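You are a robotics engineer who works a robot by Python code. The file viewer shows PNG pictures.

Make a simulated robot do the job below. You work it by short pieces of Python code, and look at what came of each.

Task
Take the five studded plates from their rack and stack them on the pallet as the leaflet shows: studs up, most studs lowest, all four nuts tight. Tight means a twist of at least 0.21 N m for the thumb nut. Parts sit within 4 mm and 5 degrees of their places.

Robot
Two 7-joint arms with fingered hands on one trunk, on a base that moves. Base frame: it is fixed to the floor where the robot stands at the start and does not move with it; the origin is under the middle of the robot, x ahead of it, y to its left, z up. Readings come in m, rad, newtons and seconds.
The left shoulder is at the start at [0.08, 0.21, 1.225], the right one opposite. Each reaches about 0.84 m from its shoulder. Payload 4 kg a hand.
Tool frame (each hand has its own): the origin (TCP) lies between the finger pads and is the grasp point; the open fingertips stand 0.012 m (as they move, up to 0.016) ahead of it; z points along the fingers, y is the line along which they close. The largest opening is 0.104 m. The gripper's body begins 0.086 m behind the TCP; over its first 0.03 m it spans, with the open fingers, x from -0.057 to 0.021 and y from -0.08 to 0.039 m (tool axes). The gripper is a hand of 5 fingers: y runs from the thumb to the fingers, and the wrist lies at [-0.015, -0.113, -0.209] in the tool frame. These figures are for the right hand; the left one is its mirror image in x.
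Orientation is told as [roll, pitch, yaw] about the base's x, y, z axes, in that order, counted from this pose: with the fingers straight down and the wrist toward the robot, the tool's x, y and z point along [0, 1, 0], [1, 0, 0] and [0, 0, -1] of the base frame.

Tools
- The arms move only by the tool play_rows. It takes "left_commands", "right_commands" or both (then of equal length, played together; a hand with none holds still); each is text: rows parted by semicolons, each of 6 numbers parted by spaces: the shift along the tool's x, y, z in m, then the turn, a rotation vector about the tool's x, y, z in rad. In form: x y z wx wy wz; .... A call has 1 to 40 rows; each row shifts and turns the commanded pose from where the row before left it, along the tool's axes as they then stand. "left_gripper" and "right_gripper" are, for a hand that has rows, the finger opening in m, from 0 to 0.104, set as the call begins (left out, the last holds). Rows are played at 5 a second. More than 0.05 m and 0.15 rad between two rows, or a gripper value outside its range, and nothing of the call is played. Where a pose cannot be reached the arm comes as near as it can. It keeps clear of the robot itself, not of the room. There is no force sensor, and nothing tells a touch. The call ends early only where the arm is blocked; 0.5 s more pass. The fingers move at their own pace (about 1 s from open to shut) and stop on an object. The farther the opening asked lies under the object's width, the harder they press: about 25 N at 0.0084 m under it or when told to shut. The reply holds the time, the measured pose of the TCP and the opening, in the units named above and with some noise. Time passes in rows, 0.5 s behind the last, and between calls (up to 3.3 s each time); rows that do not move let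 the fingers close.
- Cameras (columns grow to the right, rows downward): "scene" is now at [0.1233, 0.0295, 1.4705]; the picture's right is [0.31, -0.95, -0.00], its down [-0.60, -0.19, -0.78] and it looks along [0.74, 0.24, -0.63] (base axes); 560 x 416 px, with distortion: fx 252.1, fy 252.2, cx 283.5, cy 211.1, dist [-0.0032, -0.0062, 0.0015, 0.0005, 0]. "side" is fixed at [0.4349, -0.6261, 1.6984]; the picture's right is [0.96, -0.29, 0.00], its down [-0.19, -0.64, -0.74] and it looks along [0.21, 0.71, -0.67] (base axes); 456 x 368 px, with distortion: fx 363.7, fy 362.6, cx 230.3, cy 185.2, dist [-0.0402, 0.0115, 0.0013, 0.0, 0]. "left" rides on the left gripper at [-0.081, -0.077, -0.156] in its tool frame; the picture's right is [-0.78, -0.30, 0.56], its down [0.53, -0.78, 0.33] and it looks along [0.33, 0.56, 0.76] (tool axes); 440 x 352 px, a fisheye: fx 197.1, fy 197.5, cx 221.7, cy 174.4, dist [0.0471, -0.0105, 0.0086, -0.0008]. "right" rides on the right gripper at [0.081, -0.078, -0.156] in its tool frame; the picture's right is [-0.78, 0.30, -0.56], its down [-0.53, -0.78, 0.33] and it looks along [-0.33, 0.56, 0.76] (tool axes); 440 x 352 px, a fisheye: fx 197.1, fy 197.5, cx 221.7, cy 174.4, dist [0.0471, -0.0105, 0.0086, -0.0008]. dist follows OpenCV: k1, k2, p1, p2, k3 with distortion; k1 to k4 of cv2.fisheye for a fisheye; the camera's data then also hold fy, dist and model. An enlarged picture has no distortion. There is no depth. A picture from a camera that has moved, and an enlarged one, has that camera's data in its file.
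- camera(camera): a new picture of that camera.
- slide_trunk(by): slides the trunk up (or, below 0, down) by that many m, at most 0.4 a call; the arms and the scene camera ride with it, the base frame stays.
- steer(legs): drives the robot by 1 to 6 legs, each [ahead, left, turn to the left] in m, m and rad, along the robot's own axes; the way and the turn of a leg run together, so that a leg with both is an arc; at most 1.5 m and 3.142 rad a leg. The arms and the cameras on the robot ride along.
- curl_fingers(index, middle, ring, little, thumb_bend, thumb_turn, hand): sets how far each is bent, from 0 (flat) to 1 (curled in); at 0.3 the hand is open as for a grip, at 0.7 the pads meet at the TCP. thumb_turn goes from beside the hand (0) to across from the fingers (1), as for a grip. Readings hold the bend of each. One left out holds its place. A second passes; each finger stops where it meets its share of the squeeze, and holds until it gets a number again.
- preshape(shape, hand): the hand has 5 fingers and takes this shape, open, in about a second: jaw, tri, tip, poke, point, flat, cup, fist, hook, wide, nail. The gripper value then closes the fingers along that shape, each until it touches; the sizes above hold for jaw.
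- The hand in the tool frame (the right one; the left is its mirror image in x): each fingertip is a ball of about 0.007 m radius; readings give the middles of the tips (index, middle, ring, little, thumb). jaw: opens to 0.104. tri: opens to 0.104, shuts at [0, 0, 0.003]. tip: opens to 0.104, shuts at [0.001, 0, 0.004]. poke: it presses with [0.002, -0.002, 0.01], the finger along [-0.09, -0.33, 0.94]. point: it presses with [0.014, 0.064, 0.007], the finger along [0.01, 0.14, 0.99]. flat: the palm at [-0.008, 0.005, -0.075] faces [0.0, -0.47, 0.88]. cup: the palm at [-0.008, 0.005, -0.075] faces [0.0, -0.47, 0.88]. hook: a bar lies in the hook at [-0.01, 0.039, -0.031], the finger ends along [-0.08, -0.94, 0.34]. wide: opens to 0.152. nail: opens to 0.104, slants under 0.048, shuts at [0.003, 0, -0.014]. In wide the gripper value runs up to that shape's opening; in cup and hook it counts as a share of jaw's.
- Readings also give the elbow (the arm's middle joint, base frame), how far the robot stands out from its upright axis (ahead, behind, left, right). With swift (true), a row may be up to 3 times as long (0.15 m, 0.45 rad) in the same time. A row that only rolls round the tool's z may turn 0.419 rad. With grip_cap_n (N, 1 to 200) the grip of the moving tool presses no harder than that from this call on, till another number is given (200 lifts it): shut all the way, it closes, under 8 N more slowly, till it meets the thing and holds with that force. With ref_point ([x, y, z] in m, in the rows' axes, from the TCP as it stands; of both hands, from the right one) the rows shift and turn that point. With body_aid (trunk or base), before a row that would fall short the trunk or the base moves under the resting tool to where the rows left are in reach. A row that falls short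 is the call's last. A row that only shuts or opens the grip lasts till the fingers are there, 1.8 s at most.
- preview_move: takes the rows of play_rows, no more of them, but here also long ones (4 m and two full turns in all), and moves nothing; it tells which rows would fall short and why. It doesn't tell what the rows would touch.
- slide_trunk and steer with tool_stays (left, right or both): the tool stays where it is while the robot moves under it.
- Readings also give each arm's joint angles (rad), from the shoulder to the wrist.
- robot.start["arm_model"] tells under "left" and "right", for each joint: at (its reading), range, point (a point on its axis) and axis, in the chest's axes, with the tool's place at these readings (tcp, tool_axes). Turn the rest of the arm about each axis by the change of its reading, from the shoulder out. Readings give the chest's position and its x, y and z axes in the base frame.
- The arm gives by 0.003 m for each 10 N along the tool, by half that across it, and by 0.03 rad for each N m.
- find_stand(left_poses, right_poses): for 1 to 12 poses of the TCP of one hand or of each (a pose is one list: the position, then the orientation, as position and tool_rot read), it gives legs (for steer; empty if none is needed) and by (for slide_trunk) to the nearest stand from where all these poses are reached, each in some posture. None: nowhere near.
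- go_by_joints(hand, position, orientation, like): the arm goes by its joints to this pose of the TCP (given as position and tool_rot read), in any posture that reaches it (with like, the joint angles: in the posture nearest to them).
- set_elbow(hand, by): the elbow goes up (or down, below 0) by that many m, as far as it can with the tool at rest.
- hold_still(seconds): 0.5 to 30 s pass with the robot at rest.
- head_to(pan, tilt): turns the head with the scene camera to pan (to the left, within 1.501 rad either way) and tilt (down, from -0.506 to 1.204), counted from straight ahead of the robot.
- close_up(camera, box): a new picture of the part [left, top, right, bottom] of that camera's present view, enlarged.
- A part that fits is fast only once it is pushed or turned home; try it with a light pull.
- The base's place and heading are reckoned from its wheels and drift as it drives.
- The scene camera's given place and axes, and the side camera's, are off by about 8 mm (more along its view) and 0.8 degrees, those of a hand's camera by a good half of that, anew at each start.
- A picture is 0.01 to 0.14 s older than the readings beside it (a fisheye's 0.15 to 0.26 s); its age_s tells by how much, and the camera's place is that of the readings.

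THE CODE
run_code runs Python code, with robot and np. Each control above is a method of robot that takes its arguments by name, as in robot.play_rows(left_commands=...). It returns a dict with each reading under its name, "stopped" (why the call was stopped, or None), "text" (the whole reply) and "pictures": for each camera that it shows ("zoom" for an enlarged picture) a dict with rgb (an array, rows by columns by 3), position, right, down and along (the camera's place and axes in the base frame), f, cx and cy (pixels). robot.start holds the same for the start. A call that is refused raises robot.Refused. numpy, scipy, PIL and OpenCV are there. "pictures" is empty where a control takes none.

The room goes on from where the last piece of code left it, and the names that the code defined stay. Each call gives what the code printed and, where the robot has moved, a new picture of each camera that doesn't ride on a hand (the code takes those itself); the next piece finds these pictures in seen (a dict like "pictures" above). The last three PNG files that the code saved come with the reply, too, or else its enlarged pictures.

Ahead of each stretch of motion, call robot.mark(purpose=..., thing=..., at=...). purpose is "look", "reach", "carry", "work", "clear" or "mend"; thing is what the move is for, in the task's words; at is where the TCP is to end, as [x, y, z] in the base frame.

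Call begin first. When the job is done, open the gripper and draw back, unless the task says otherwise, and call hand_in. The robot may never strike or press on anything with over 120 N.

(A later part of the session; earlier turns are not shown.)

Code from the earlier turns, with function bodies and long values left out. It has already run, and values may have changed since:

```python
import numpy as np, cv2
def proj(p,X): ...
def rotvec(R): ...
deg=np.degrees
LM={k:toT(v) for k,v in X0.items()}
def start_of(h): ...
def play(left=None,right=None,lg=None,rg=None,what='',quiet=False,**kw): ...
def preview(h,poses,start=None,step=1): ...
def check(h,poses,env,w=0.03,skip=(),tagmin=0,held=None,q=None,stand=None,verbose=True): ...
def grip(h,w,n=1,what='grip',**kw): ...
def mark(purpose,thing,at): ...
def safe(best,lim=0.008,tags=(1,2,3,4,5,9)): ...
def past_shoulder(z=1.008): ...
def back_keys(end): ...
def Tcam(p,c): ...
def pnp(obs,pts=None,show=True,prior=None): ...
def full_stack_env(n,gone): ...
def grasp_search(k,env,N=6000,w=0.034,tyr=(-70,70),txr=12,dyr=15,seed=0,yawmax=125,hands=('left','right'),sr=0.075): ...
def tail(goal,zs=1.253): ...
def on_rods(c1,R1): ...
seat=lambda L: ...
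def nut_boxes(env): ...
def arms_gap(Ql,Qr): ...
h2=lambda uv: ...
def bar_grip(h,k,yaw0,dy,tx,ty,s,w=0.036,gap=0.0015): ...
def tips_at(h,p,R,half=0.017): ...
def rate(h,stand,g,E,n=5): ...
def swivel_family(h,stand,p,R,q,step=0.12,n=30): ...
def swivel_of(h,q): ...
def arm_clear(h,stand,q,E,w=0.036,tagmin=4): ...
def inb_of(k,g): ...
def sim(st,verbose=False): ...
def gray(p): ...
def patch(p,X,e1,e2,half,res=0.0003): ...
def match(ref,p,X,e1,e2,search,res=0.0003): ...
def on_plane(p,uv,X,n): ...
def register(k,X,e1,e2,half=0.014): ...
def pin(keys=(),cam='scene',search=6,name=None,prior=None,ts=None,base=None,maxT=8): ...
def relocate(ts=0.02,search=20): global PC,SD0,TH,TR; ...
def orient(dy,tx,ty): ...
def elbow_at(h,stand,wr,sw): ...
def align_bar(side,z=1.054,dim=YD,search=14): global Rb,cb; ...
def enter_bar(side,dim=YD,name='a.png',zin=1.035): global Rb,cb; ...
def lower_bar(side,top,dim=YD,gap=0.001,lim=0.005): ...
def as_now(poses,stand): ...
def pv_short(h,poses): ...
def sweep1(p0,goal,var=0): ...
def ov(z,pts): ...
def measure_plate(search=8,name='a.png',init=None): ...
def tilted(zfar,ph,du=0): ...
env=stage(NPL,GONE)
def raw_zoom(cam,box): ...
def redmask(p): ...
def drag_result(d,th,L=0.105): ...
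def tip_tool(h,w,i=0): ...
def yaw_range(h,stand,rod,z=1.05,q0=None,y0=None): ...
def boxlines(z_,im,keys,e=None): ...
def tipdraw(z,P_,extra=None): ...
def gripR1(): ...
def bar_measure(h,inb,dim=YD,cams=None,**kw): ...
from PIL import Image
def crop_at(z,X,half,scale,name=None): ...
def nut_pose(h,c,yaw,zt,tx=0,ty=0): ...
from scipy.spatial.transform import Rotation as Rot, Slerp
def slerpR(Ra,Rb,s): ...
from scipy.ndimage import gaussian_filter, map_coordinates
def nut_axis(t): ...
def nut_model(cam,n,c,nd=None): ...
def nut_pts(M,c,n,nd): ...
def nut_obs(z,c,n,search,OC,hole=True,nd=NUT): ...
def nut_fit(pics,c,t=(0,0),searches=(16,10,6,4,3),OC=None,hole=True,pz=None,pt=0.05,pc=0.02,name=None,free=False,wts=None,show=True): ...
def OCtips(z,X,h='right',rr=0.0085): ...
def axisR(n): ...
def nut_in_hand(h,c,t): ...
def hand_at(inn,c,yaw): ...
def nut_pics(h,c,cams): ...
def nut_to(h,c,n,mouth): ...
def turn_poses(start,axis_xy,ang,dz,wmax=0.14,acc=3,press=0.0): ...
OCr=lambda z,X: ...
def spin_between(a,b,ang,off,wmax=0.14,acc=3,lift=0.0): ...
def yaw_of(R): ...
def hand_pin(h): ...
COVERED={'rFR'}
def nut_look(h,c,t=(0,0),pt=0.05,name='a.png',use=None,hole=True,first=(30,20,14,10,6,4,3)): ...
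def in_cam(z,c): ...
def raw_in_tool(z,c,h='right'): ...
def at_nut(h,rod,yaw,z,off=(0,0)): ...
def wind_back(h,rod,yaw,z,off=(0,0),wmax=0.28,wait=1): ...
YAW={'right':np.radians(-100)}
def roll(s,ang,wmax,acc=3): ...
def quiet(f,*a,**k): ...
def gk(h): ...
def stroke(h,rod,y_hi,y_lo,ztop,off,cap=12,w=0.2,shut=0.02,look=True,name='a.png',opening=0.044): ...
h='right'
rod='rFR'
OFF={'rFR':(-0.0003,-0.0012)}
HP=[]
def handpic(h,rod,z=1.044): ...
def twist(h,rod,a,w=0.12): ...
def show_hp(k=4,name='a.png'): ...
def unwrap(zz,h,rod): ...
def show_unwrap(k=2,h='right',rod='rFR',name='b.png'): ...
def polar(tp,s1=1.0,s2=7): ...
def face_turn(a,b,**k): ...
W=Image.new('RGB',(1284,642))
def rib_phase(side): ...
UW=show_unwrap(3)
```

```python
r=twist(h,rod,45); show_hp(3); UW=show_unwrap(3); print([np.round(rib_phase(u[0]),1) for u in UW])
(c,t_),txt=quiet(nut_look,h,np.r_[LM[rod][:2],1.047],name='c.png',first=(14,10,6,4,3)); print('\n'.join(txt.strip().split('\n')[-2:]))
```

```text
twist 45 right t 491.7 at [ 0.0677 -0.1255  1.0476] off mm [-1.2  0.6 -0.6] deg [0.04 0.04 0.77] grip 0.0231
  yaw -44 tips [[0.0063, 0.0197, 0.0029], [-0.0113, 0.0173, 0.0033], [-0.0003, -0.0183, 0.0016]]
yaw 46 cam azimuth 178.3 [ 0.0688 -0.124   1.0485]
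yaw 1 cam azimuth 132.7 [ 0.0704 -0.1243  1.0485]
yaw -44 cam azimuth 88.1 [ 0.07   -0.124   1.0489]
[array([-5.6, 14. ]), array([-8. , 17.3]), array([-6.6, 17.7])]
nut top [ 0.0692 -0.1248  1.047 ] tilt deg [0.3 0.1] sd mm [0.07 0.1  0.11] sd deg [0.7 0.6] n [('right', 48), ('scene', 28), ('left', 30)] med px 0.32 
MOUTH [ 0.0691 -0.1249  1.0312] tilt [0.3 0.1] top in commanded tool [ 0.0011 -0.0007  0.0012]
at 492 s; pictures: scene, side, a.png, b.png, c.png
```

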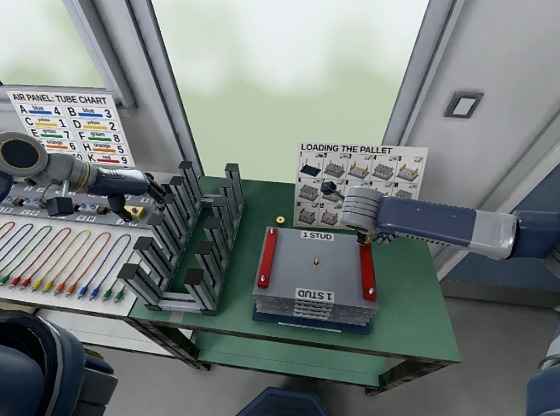

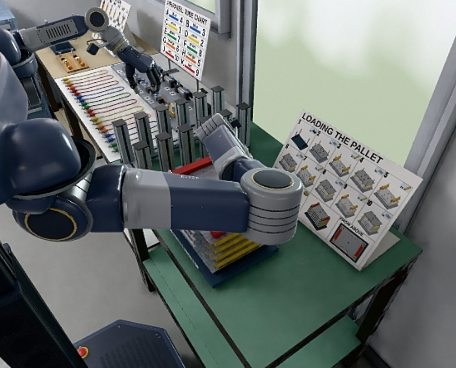

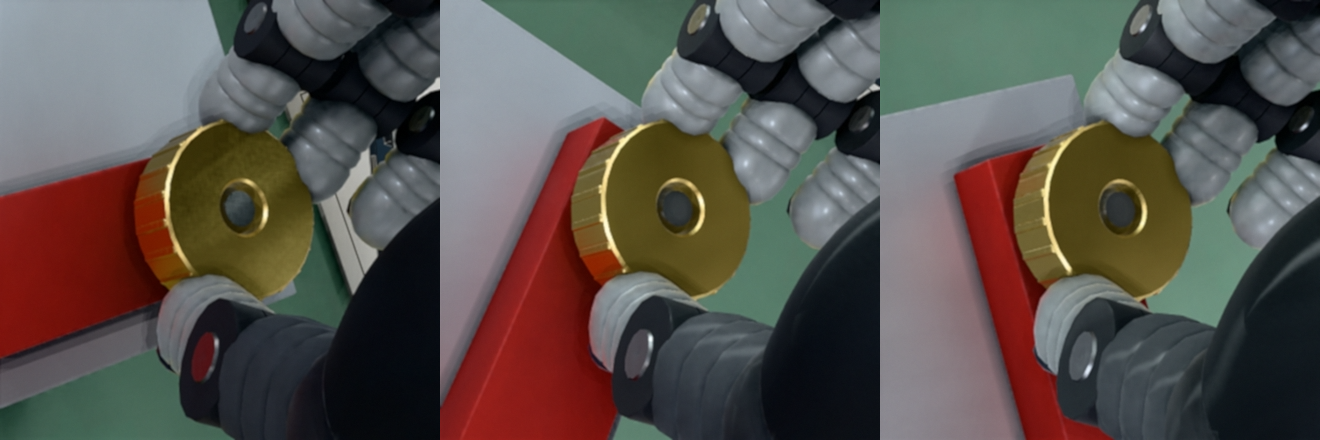

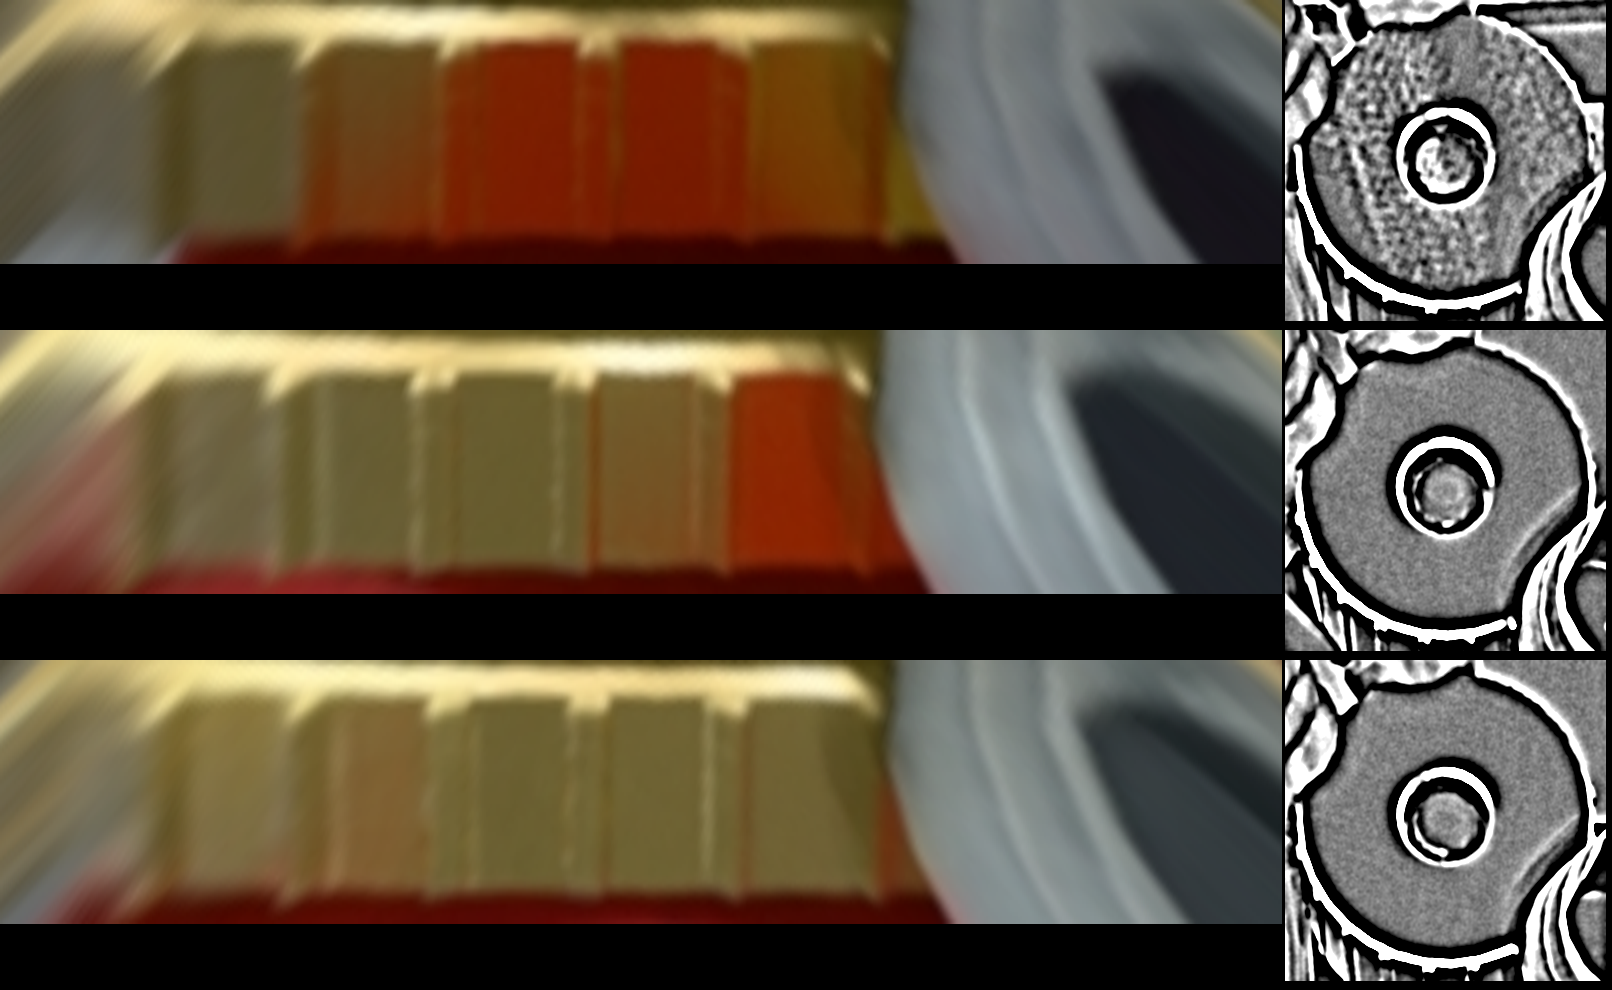

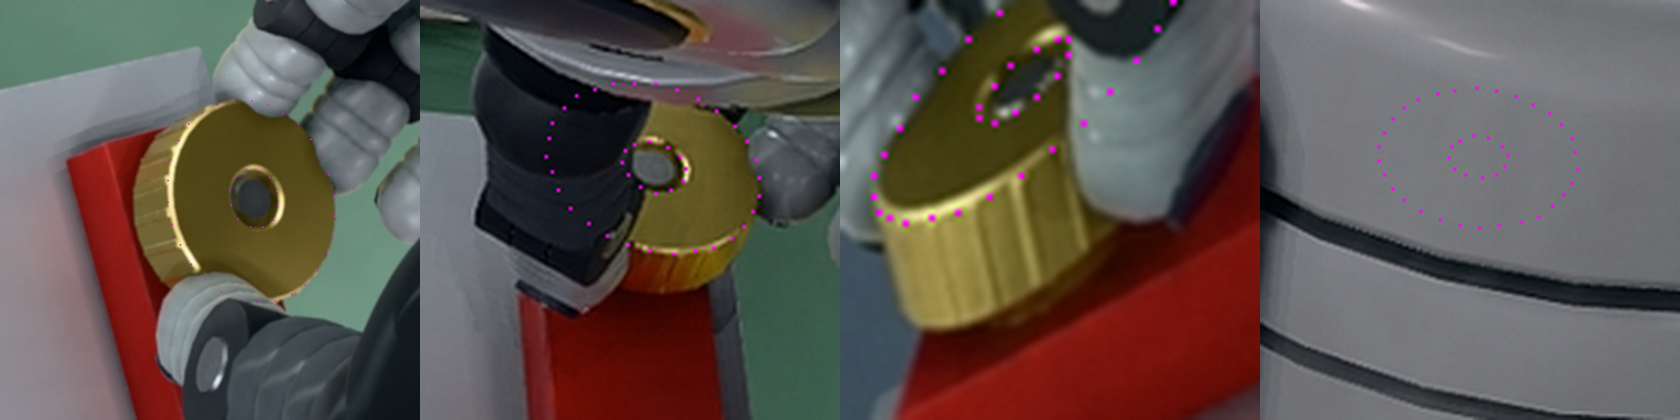

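```python
r=twist(h,rod,63); show_hp(3); UW=show_unwrap(3); print([np.round(rib_phase(u[0]),1) for u in UW])
(c,t_),txt=quiet(nut_look,h,np.r_[LM[rod][:2],1.047],name='c.png',first=(14,10,6,4,3)); print('\n'.join(txt.strip().split('\n')[-2:]))
```

```text
twist 63 right t 494.4 at [ 0.0707 -0.1249  1.0476] off mm [ 1.7  1.2 -0.6] deg [-0.05  0.02  0.63] grip 0.023
  yaw -107 tips [[0.0058, 0.0188, 0.0034], [-0.0113, 0.0186, 0.0045], [0.0017, -0.0171, 0.0023]]
yaw 1 cam azimuth 132.7 [ 0.0704 -0.1243  1.0485]
yaw -44 cam azimuth 88.1 [ 0.07   -0.124   1.0489]
yaw -107 cam azimuth 24.3 [ 0.0697 -0.1259  1.0478]
[array([-8. , 17.3]), array([-6.6, 17.7]), array([ 6.9, 14. ])]
nut top [ 0.0692 -0.1247  1.047 ] tilt deg [-0.5  0.1] sd mm [0.07 0.07 0.07] sd deg [0.5 0.6] n [('right', 47), ('scene', 47), ('left', 34)] med px 0.32 
MOUTH [ 0.0693 -0.1247  1.0312] tilt [-0.5  0.1] top in commanded tool [-0.0002 -0.0014  0.0012]
at 494 s; pictures: scene, side, a.png, b.png, c.png
```

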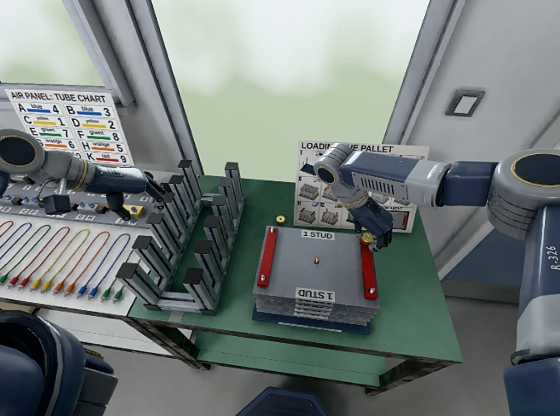

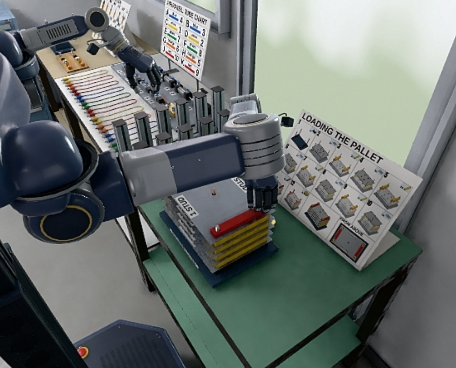

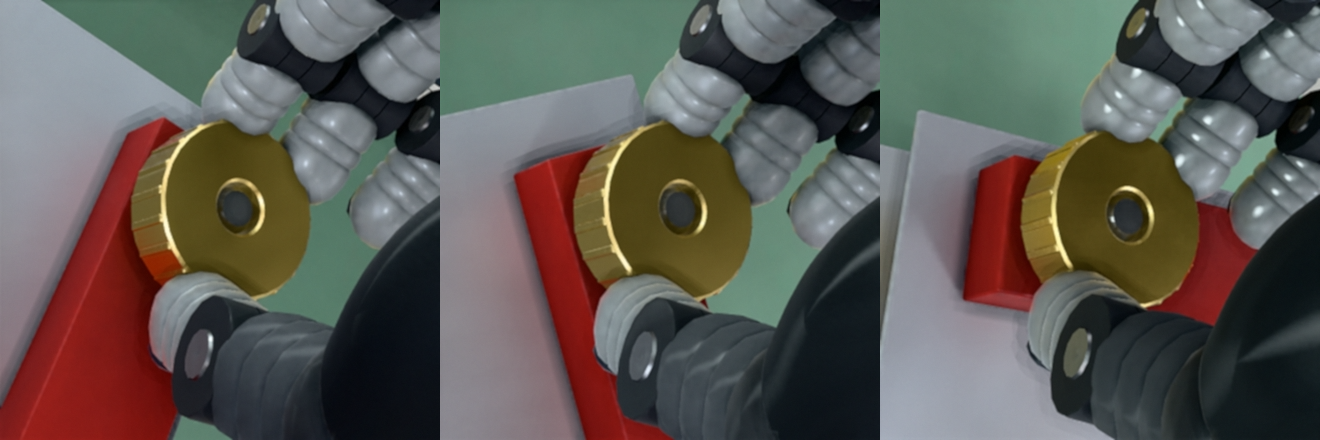

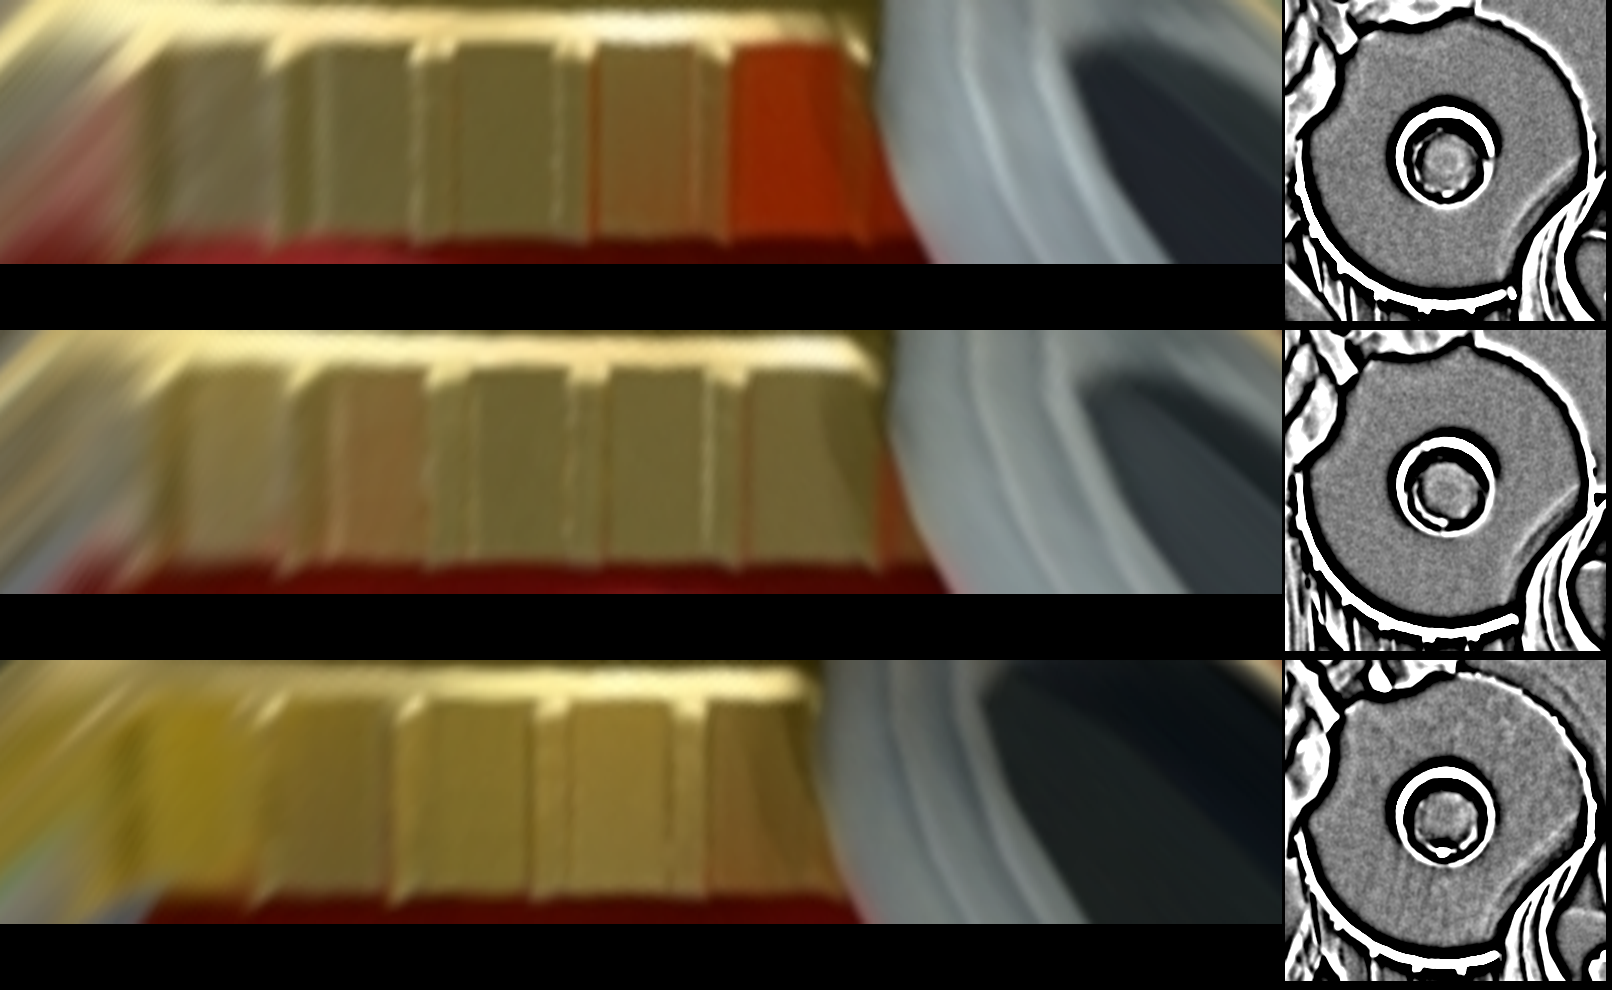

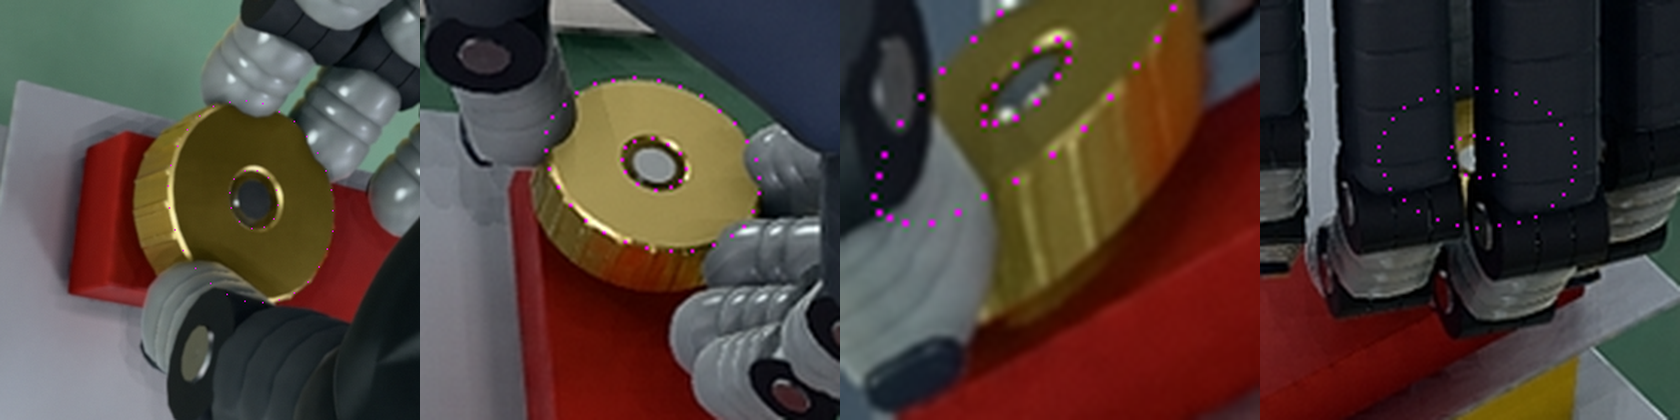

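```python
def regrip(h,rod,yaw,z=1.0478,shut=0.016):
    e2={k:v for k,v in env.items() if k!='rod'+rod[1:]}
    t=wind_back(h,rod,np.radians(yaw),z,off=OFF[rod],wait=2,wmax=0.3); t=t+[t[-1]]
    (Q,best),txt=quiet(check,h,t,e2,0.044); safe(best,0.008); assert 'every row' in preview(h,t)['text']
    mark('work','thumb nut',t[-1][0])
    r=play(**{h:t,gk(h):0.044},what='wind back'); YAW[h]=np.radians(yaw); handpic(h,rod)
    r=grip(h,shut,grip_cap_n=200); handpic(h,rod)
OFF['rFR']=(-0.0003,-0.0006)
regrip(h,rod,110)
r=twist(h,rod,63); show_hp(4); UW=show_unwrap(4); print([np.round(rib_phase(u[0]),1) for u in UW])
print('world phase',[round((rib_phase(u[0])[0]+deg(u[2]))%18,1) for u in UW])
```

```text
wind back right t 499.7 at [ 0.0692 -0.1252  1.0474] off mm [ 0.3  0.3 -0.4] deg [-0.15  0.25  0.67] grip 0.0438
grip right t 501.0 at [ 0.0694 -0.1284  1.047 ] off mm [ 0.4 -2.9 -0.8] deg [-0.19  0.18  0.49] grip 0.0216
[0.61, 0.62, 0.66, 0.65, 0.61, 1.0] [[0.0053, 0.0192, 0.0039], [-0.0114, 0.0186, 0.0028], [-0.0282, 0.0129, -0.0003], [-0.0419, 0.0157, -0.0119], [0.0012, -0.0177, 0.0014]]
twist 63 right t 503.6 at [ 0.0682 -0.1244  1.0462] off mm [-0.7  1.1 -1.6] deg [0.11 0.21 1.27] grip 0.0207
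  yaw 47 tips [[0.0073, 0.018, 0.0045], [-0.0107, 0.0177, 0.0045], [0.0006, -0.0192, 0.0038]]
yaw -107 cam azimuth 24.3 [ 0.0697 -0.1259  1.0478]
yaw 110 cam azimuth -119.2 [ 0.0693 -0.1244  1.0475]
yaw 110 cam azimuth -118.3 [ 0.0692 -0.1261  1.0485]
yaw 47 cam azimuth 178.3 [ 0.0701 -0.1237  1.0469]
[array([ 6.9, 14. ]), array([7.2, 8.4]), array([ 6. , 10.1]), array([ 3.7, 12.2])]
world phase [np.float64(13.2), np.float64(14.0), np.float64(13.7), np.float64(2.0)]
at 504 s; pictures: scene, side, a.png, b.png
```

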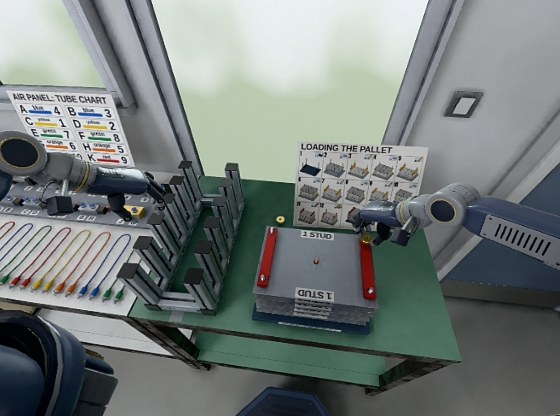

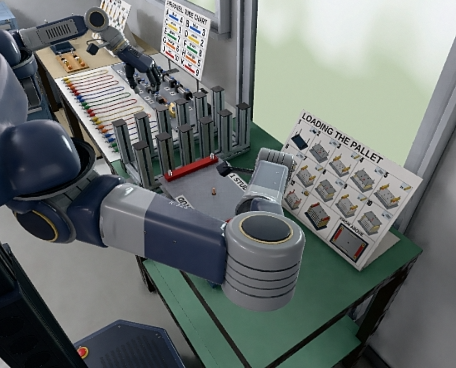

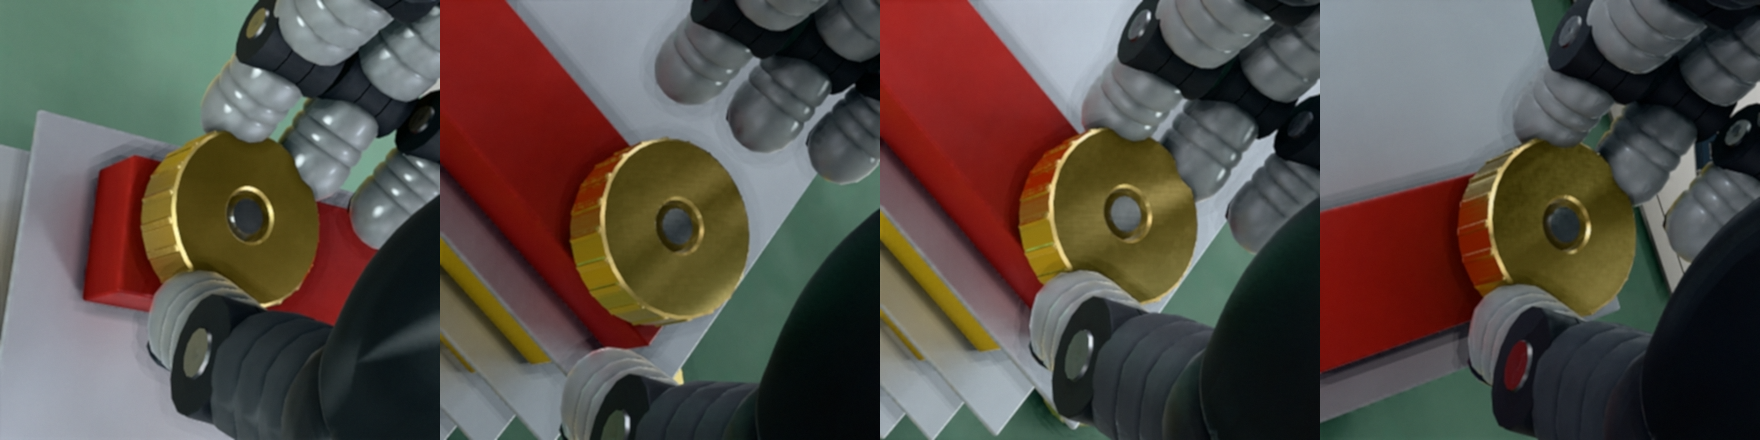

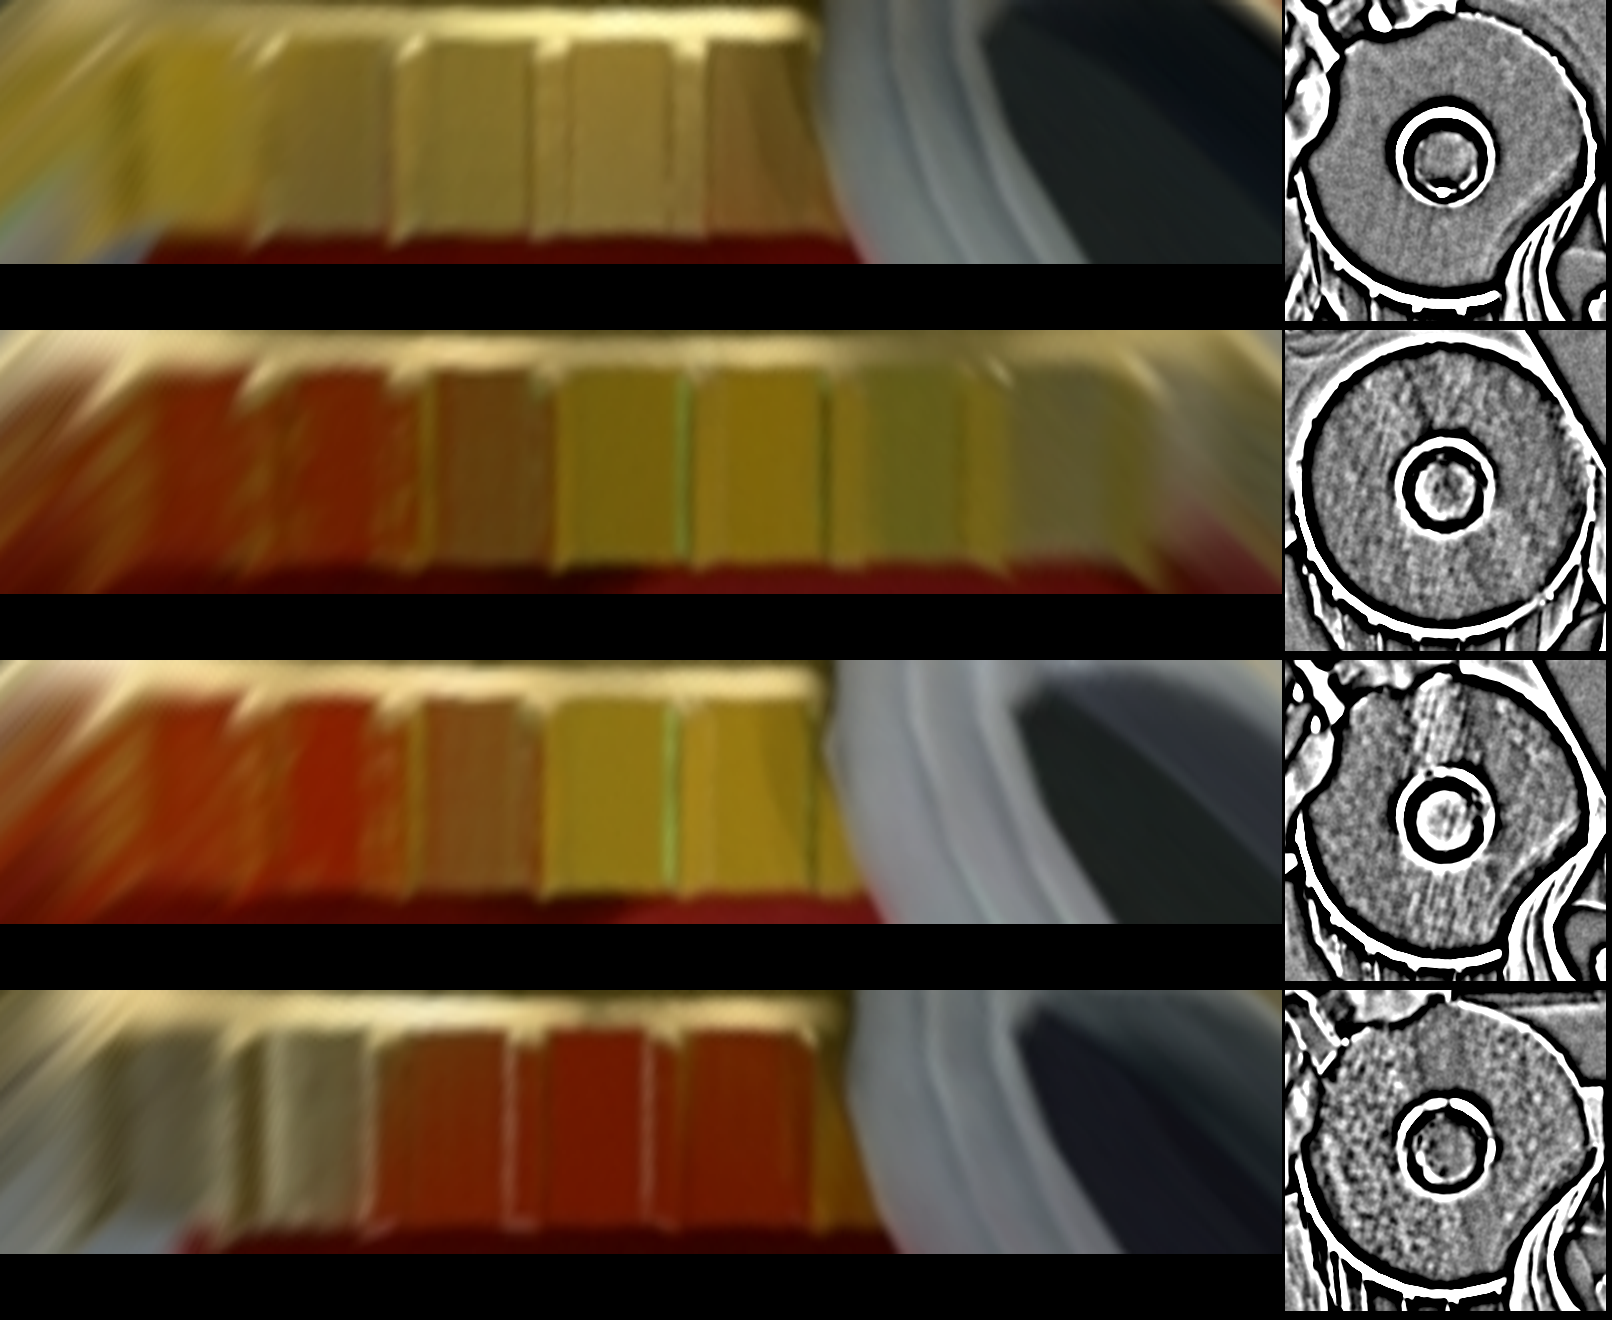

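```python
r=twist(h,rod,27,w=0.1); show_hp(3); UW=show_unwrap(3); print([np.round(rib_phase(u[0]),1) for u in UW])
print('world phase',[round(float((rib_phase(u[0])[0]+deg(u[2]))%18),1) for u in UW])
```

```text
twist 27 right t 505.7 at [ 0.0675 -0.1212  1.0476] off mm [-1.4  4.3 -0.2] deg [0.17 0.19 0.94] grip 0.021
  yaw 20 tips [[0.0055, 0.0159, 0.004], [-0.0109, 0.0184, 0.0039], [0.0018, -0.0188, 0.0024]]
yaw 110 cam azimuth -118.3 [ 0.0692 -0.1261  1.0485]
yaw 47 cam azimuth 178.3 [ 0.0701 -0.1237  1.0469]
yaw 20 cam azimuth 149.6 [ 0.0697 -0.1254  1.0482]
[array([ 6. , 10.1]), array([ 3.7, 12.2]), array([ 3.7, 11.8])]
world phase [13.7, 2.0, 9.3]
at 506 s; pictures: scene, side, a.png, b.png
```

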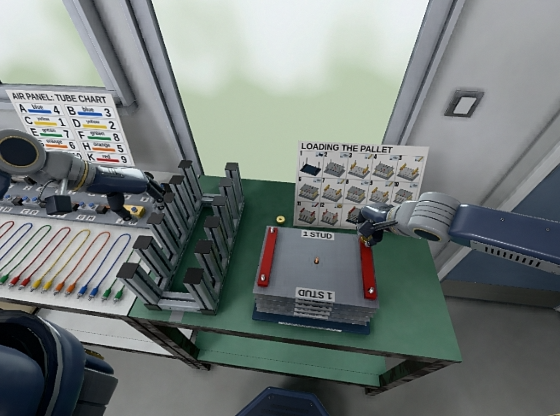

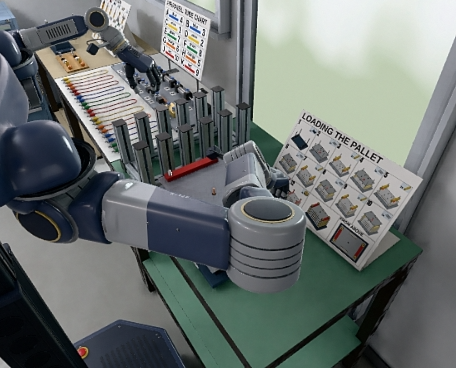

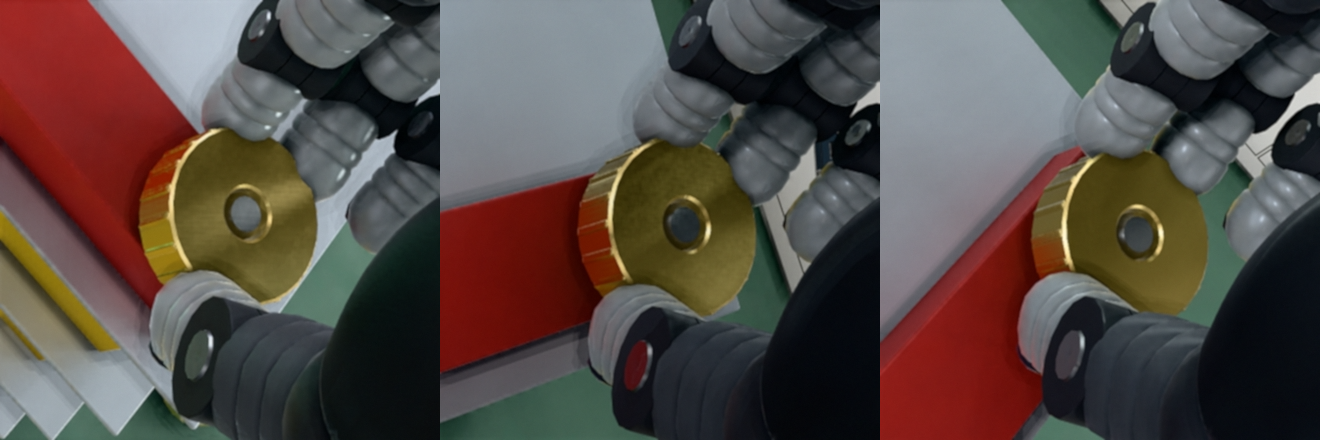

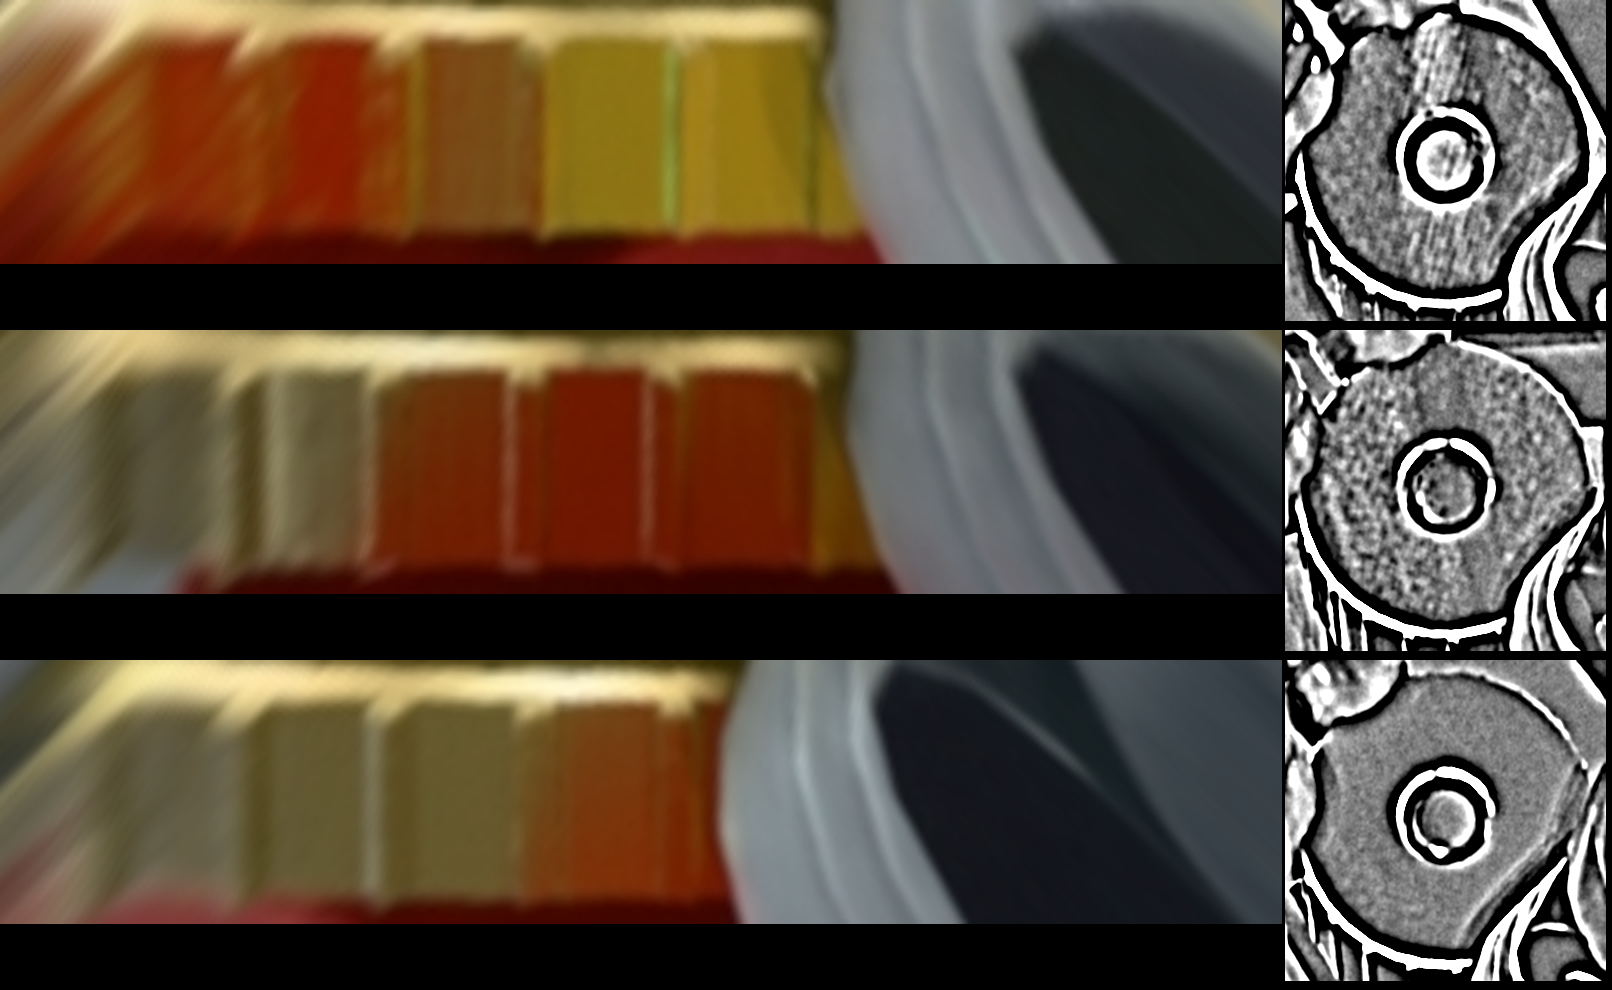

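```python
r=twist(h,rod,8,w=0.08); show_hp(3); UW=show_unwrap(3); print([np.round(rib_phase(u[0]),1) for u in UW])
print('world phase',[round(float((rib_phase(u[0])[0]+deg(u[2]))%18),1) for u in UW])
```

```text
twist 8 right t 507.2 at [ 0.0674 -0.1197  1.0473] off mm [-1.6  5.9 -0.5] deg [ 0.36 -0.04  0.86] grip 0.0215
  yaw 12 tips [[0.0057, 0.0164, 0.0028], [-0.0109, 0.0184, 0.0039], [0.0034, -0.0169, 0.0023]]
yaw 47 cam azimuth 178.3 [ 0.0701 -0.1237  1.0469]
yaw 20 cam azimuth 149.6 [ 0.0697 -0.1254  1.0482]
yaw 12 cam azimuth 142.1 [ 0.0707 -0.1237  1.0471]
[array([ 3.7, 12.2]), array([ 3.7, 11.8]), array([-5.9, 13.1])]
world phase [2.0, 9.3, 10.3]
at 507 s; pictures: scene, side, a.png, b.png
```

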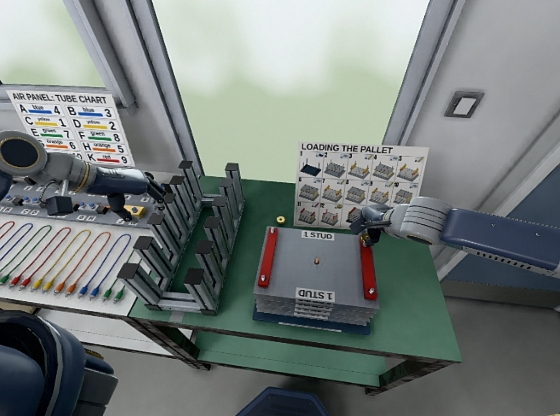

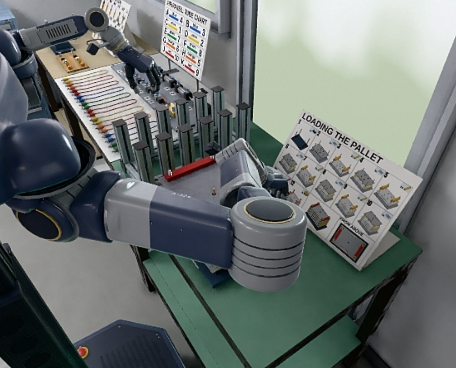

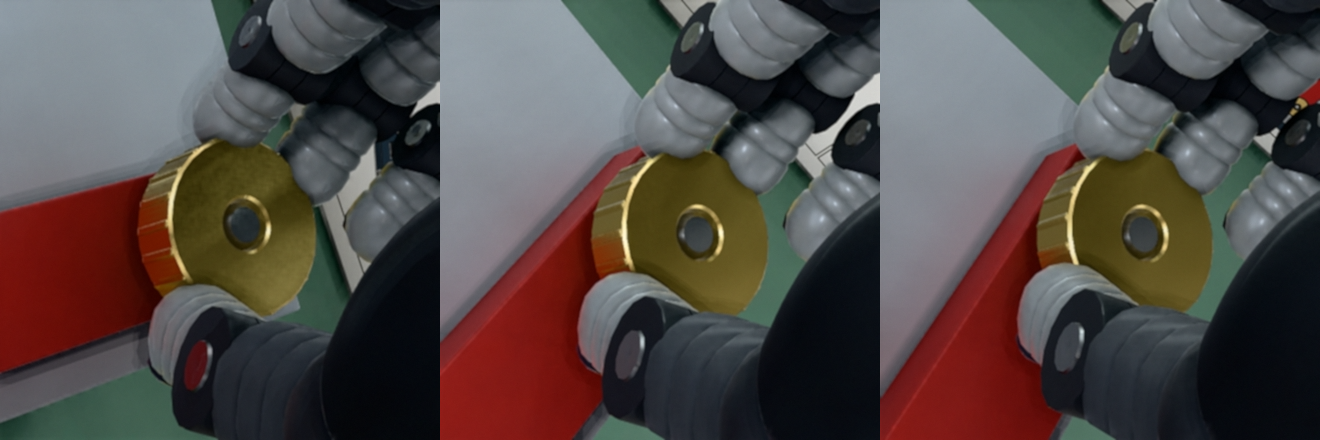

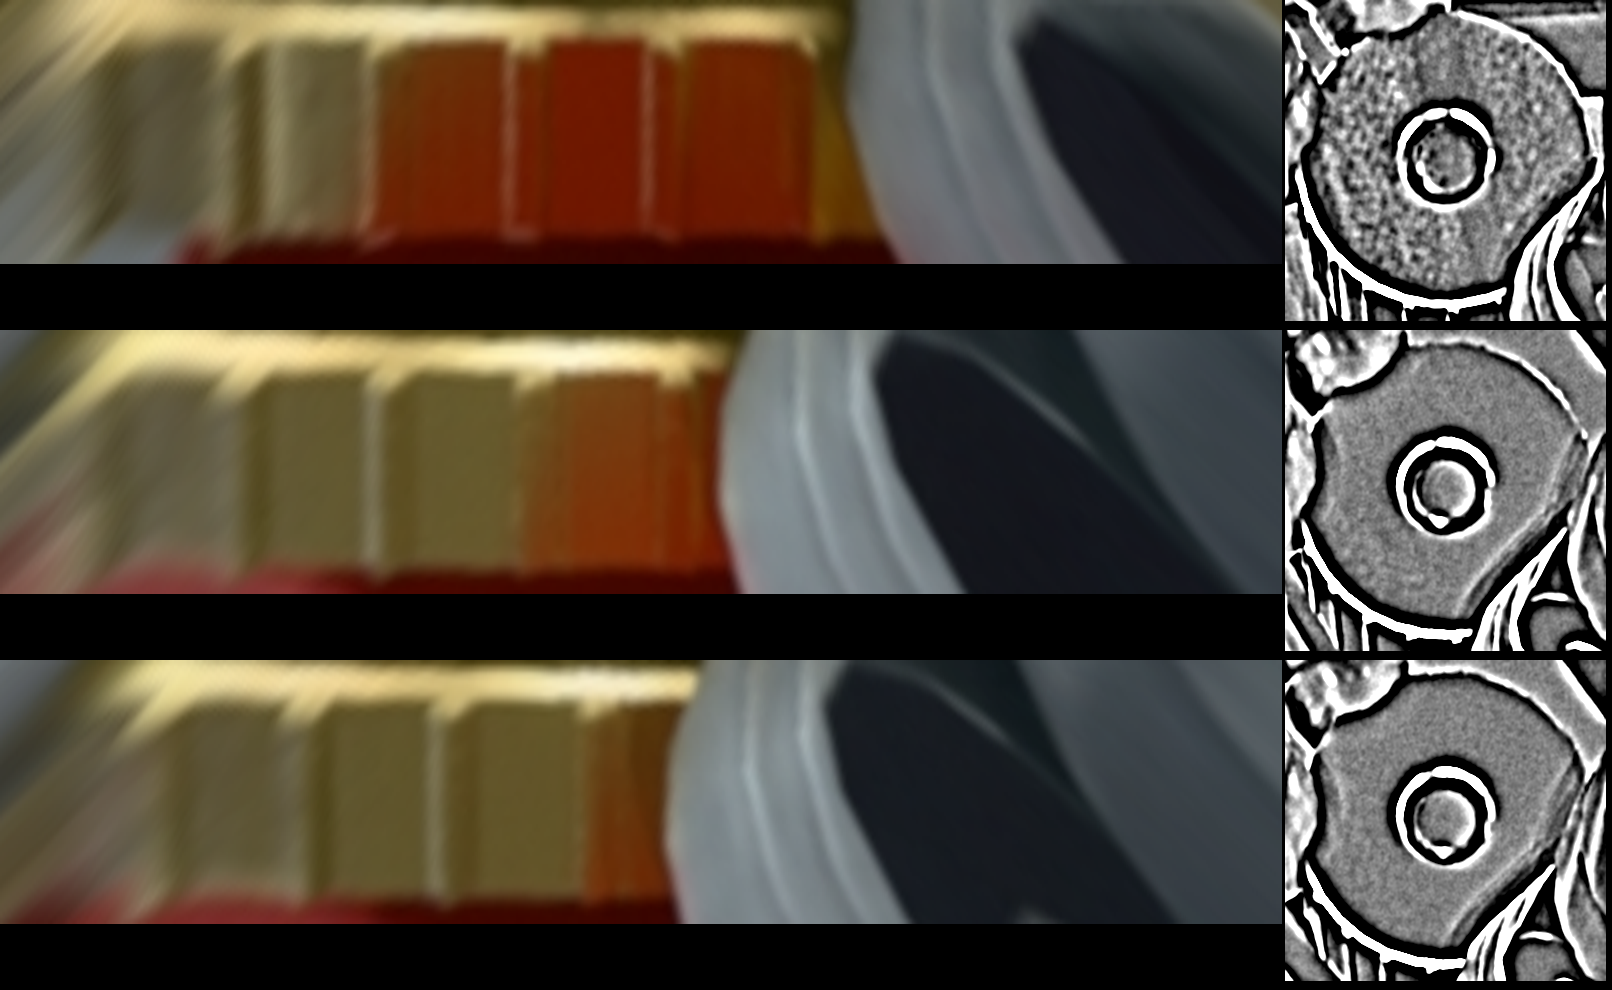

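```python
def cam_frame(h,n=3):
    out=[]
    for i in range(n):
        b,txt=quiet(pin,[k for k in ['N1','N2','rFL','rNL','rNR','rFR'] if k not in COVERED],h,12,prior=(0.006,0.02),ts=0.012)
        out.append((np.array(b['position']),np.array([b['right'],b['down'],b['along']]).T,pin.n))
    R=Rot.from_matrix([o[1] for o in out]).mean().as_matrix()
    return np.mean([o[0] for o in out],0),R,[o[2] for o in out],[deg(rotvec(o[1]@R.T))[2].round(3) for o in out]
A_=cam_frame(h); print(A_[2:])
mark('clear','thumb nut',start_of(h)[0])
r=play(right=[start_of(h)]*2,rg=0.046,what='let go')
B_=cam_frame(h); print(B_[2:])
dr=rotvec(A_[1]@B_[1].T); print('held minus free: turn deg',deg(dr).round(2),'shift mm',((A_[0]-B_[0])*1000).round(1),'twist N m %.2f'%(dr[2]/0.03))
handpic(h,rod); UW=show_unwrap(2); print('world phase',[round(float((rib_phase(u[0])[0]+deg(u[2]))%18),1) for u in UW])
```

```text
([13, 13, 13], [np.float64(0.0), np.float64(-0.0), np.float64(-0.0)])
let go right t 508.7 at [ 0.0689 -0.1255  1.0472] off mm [-0.   0.  -0.6] deg [-0.14 -0.15  0.52] grip 0.0461
([12, 12, 12], [np.float64(0.001), np.float64(0.0), np.float64(-0.001)])
held minus free: turn deg [ 0.49 -0.04  0.4 ] shift mm [-2.1  3.2  0.9] twist N m 0.23
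yaw 12 cam azimuth 142.1 [ 0.0707 -0.1237  1.0471]
yaw 12 cam azimuth 142.8 [ 0.0702 -0.1254  1.0489]
world phase [10.3, 10.7]
at 509 s; pictures: scene, side, b.png
```

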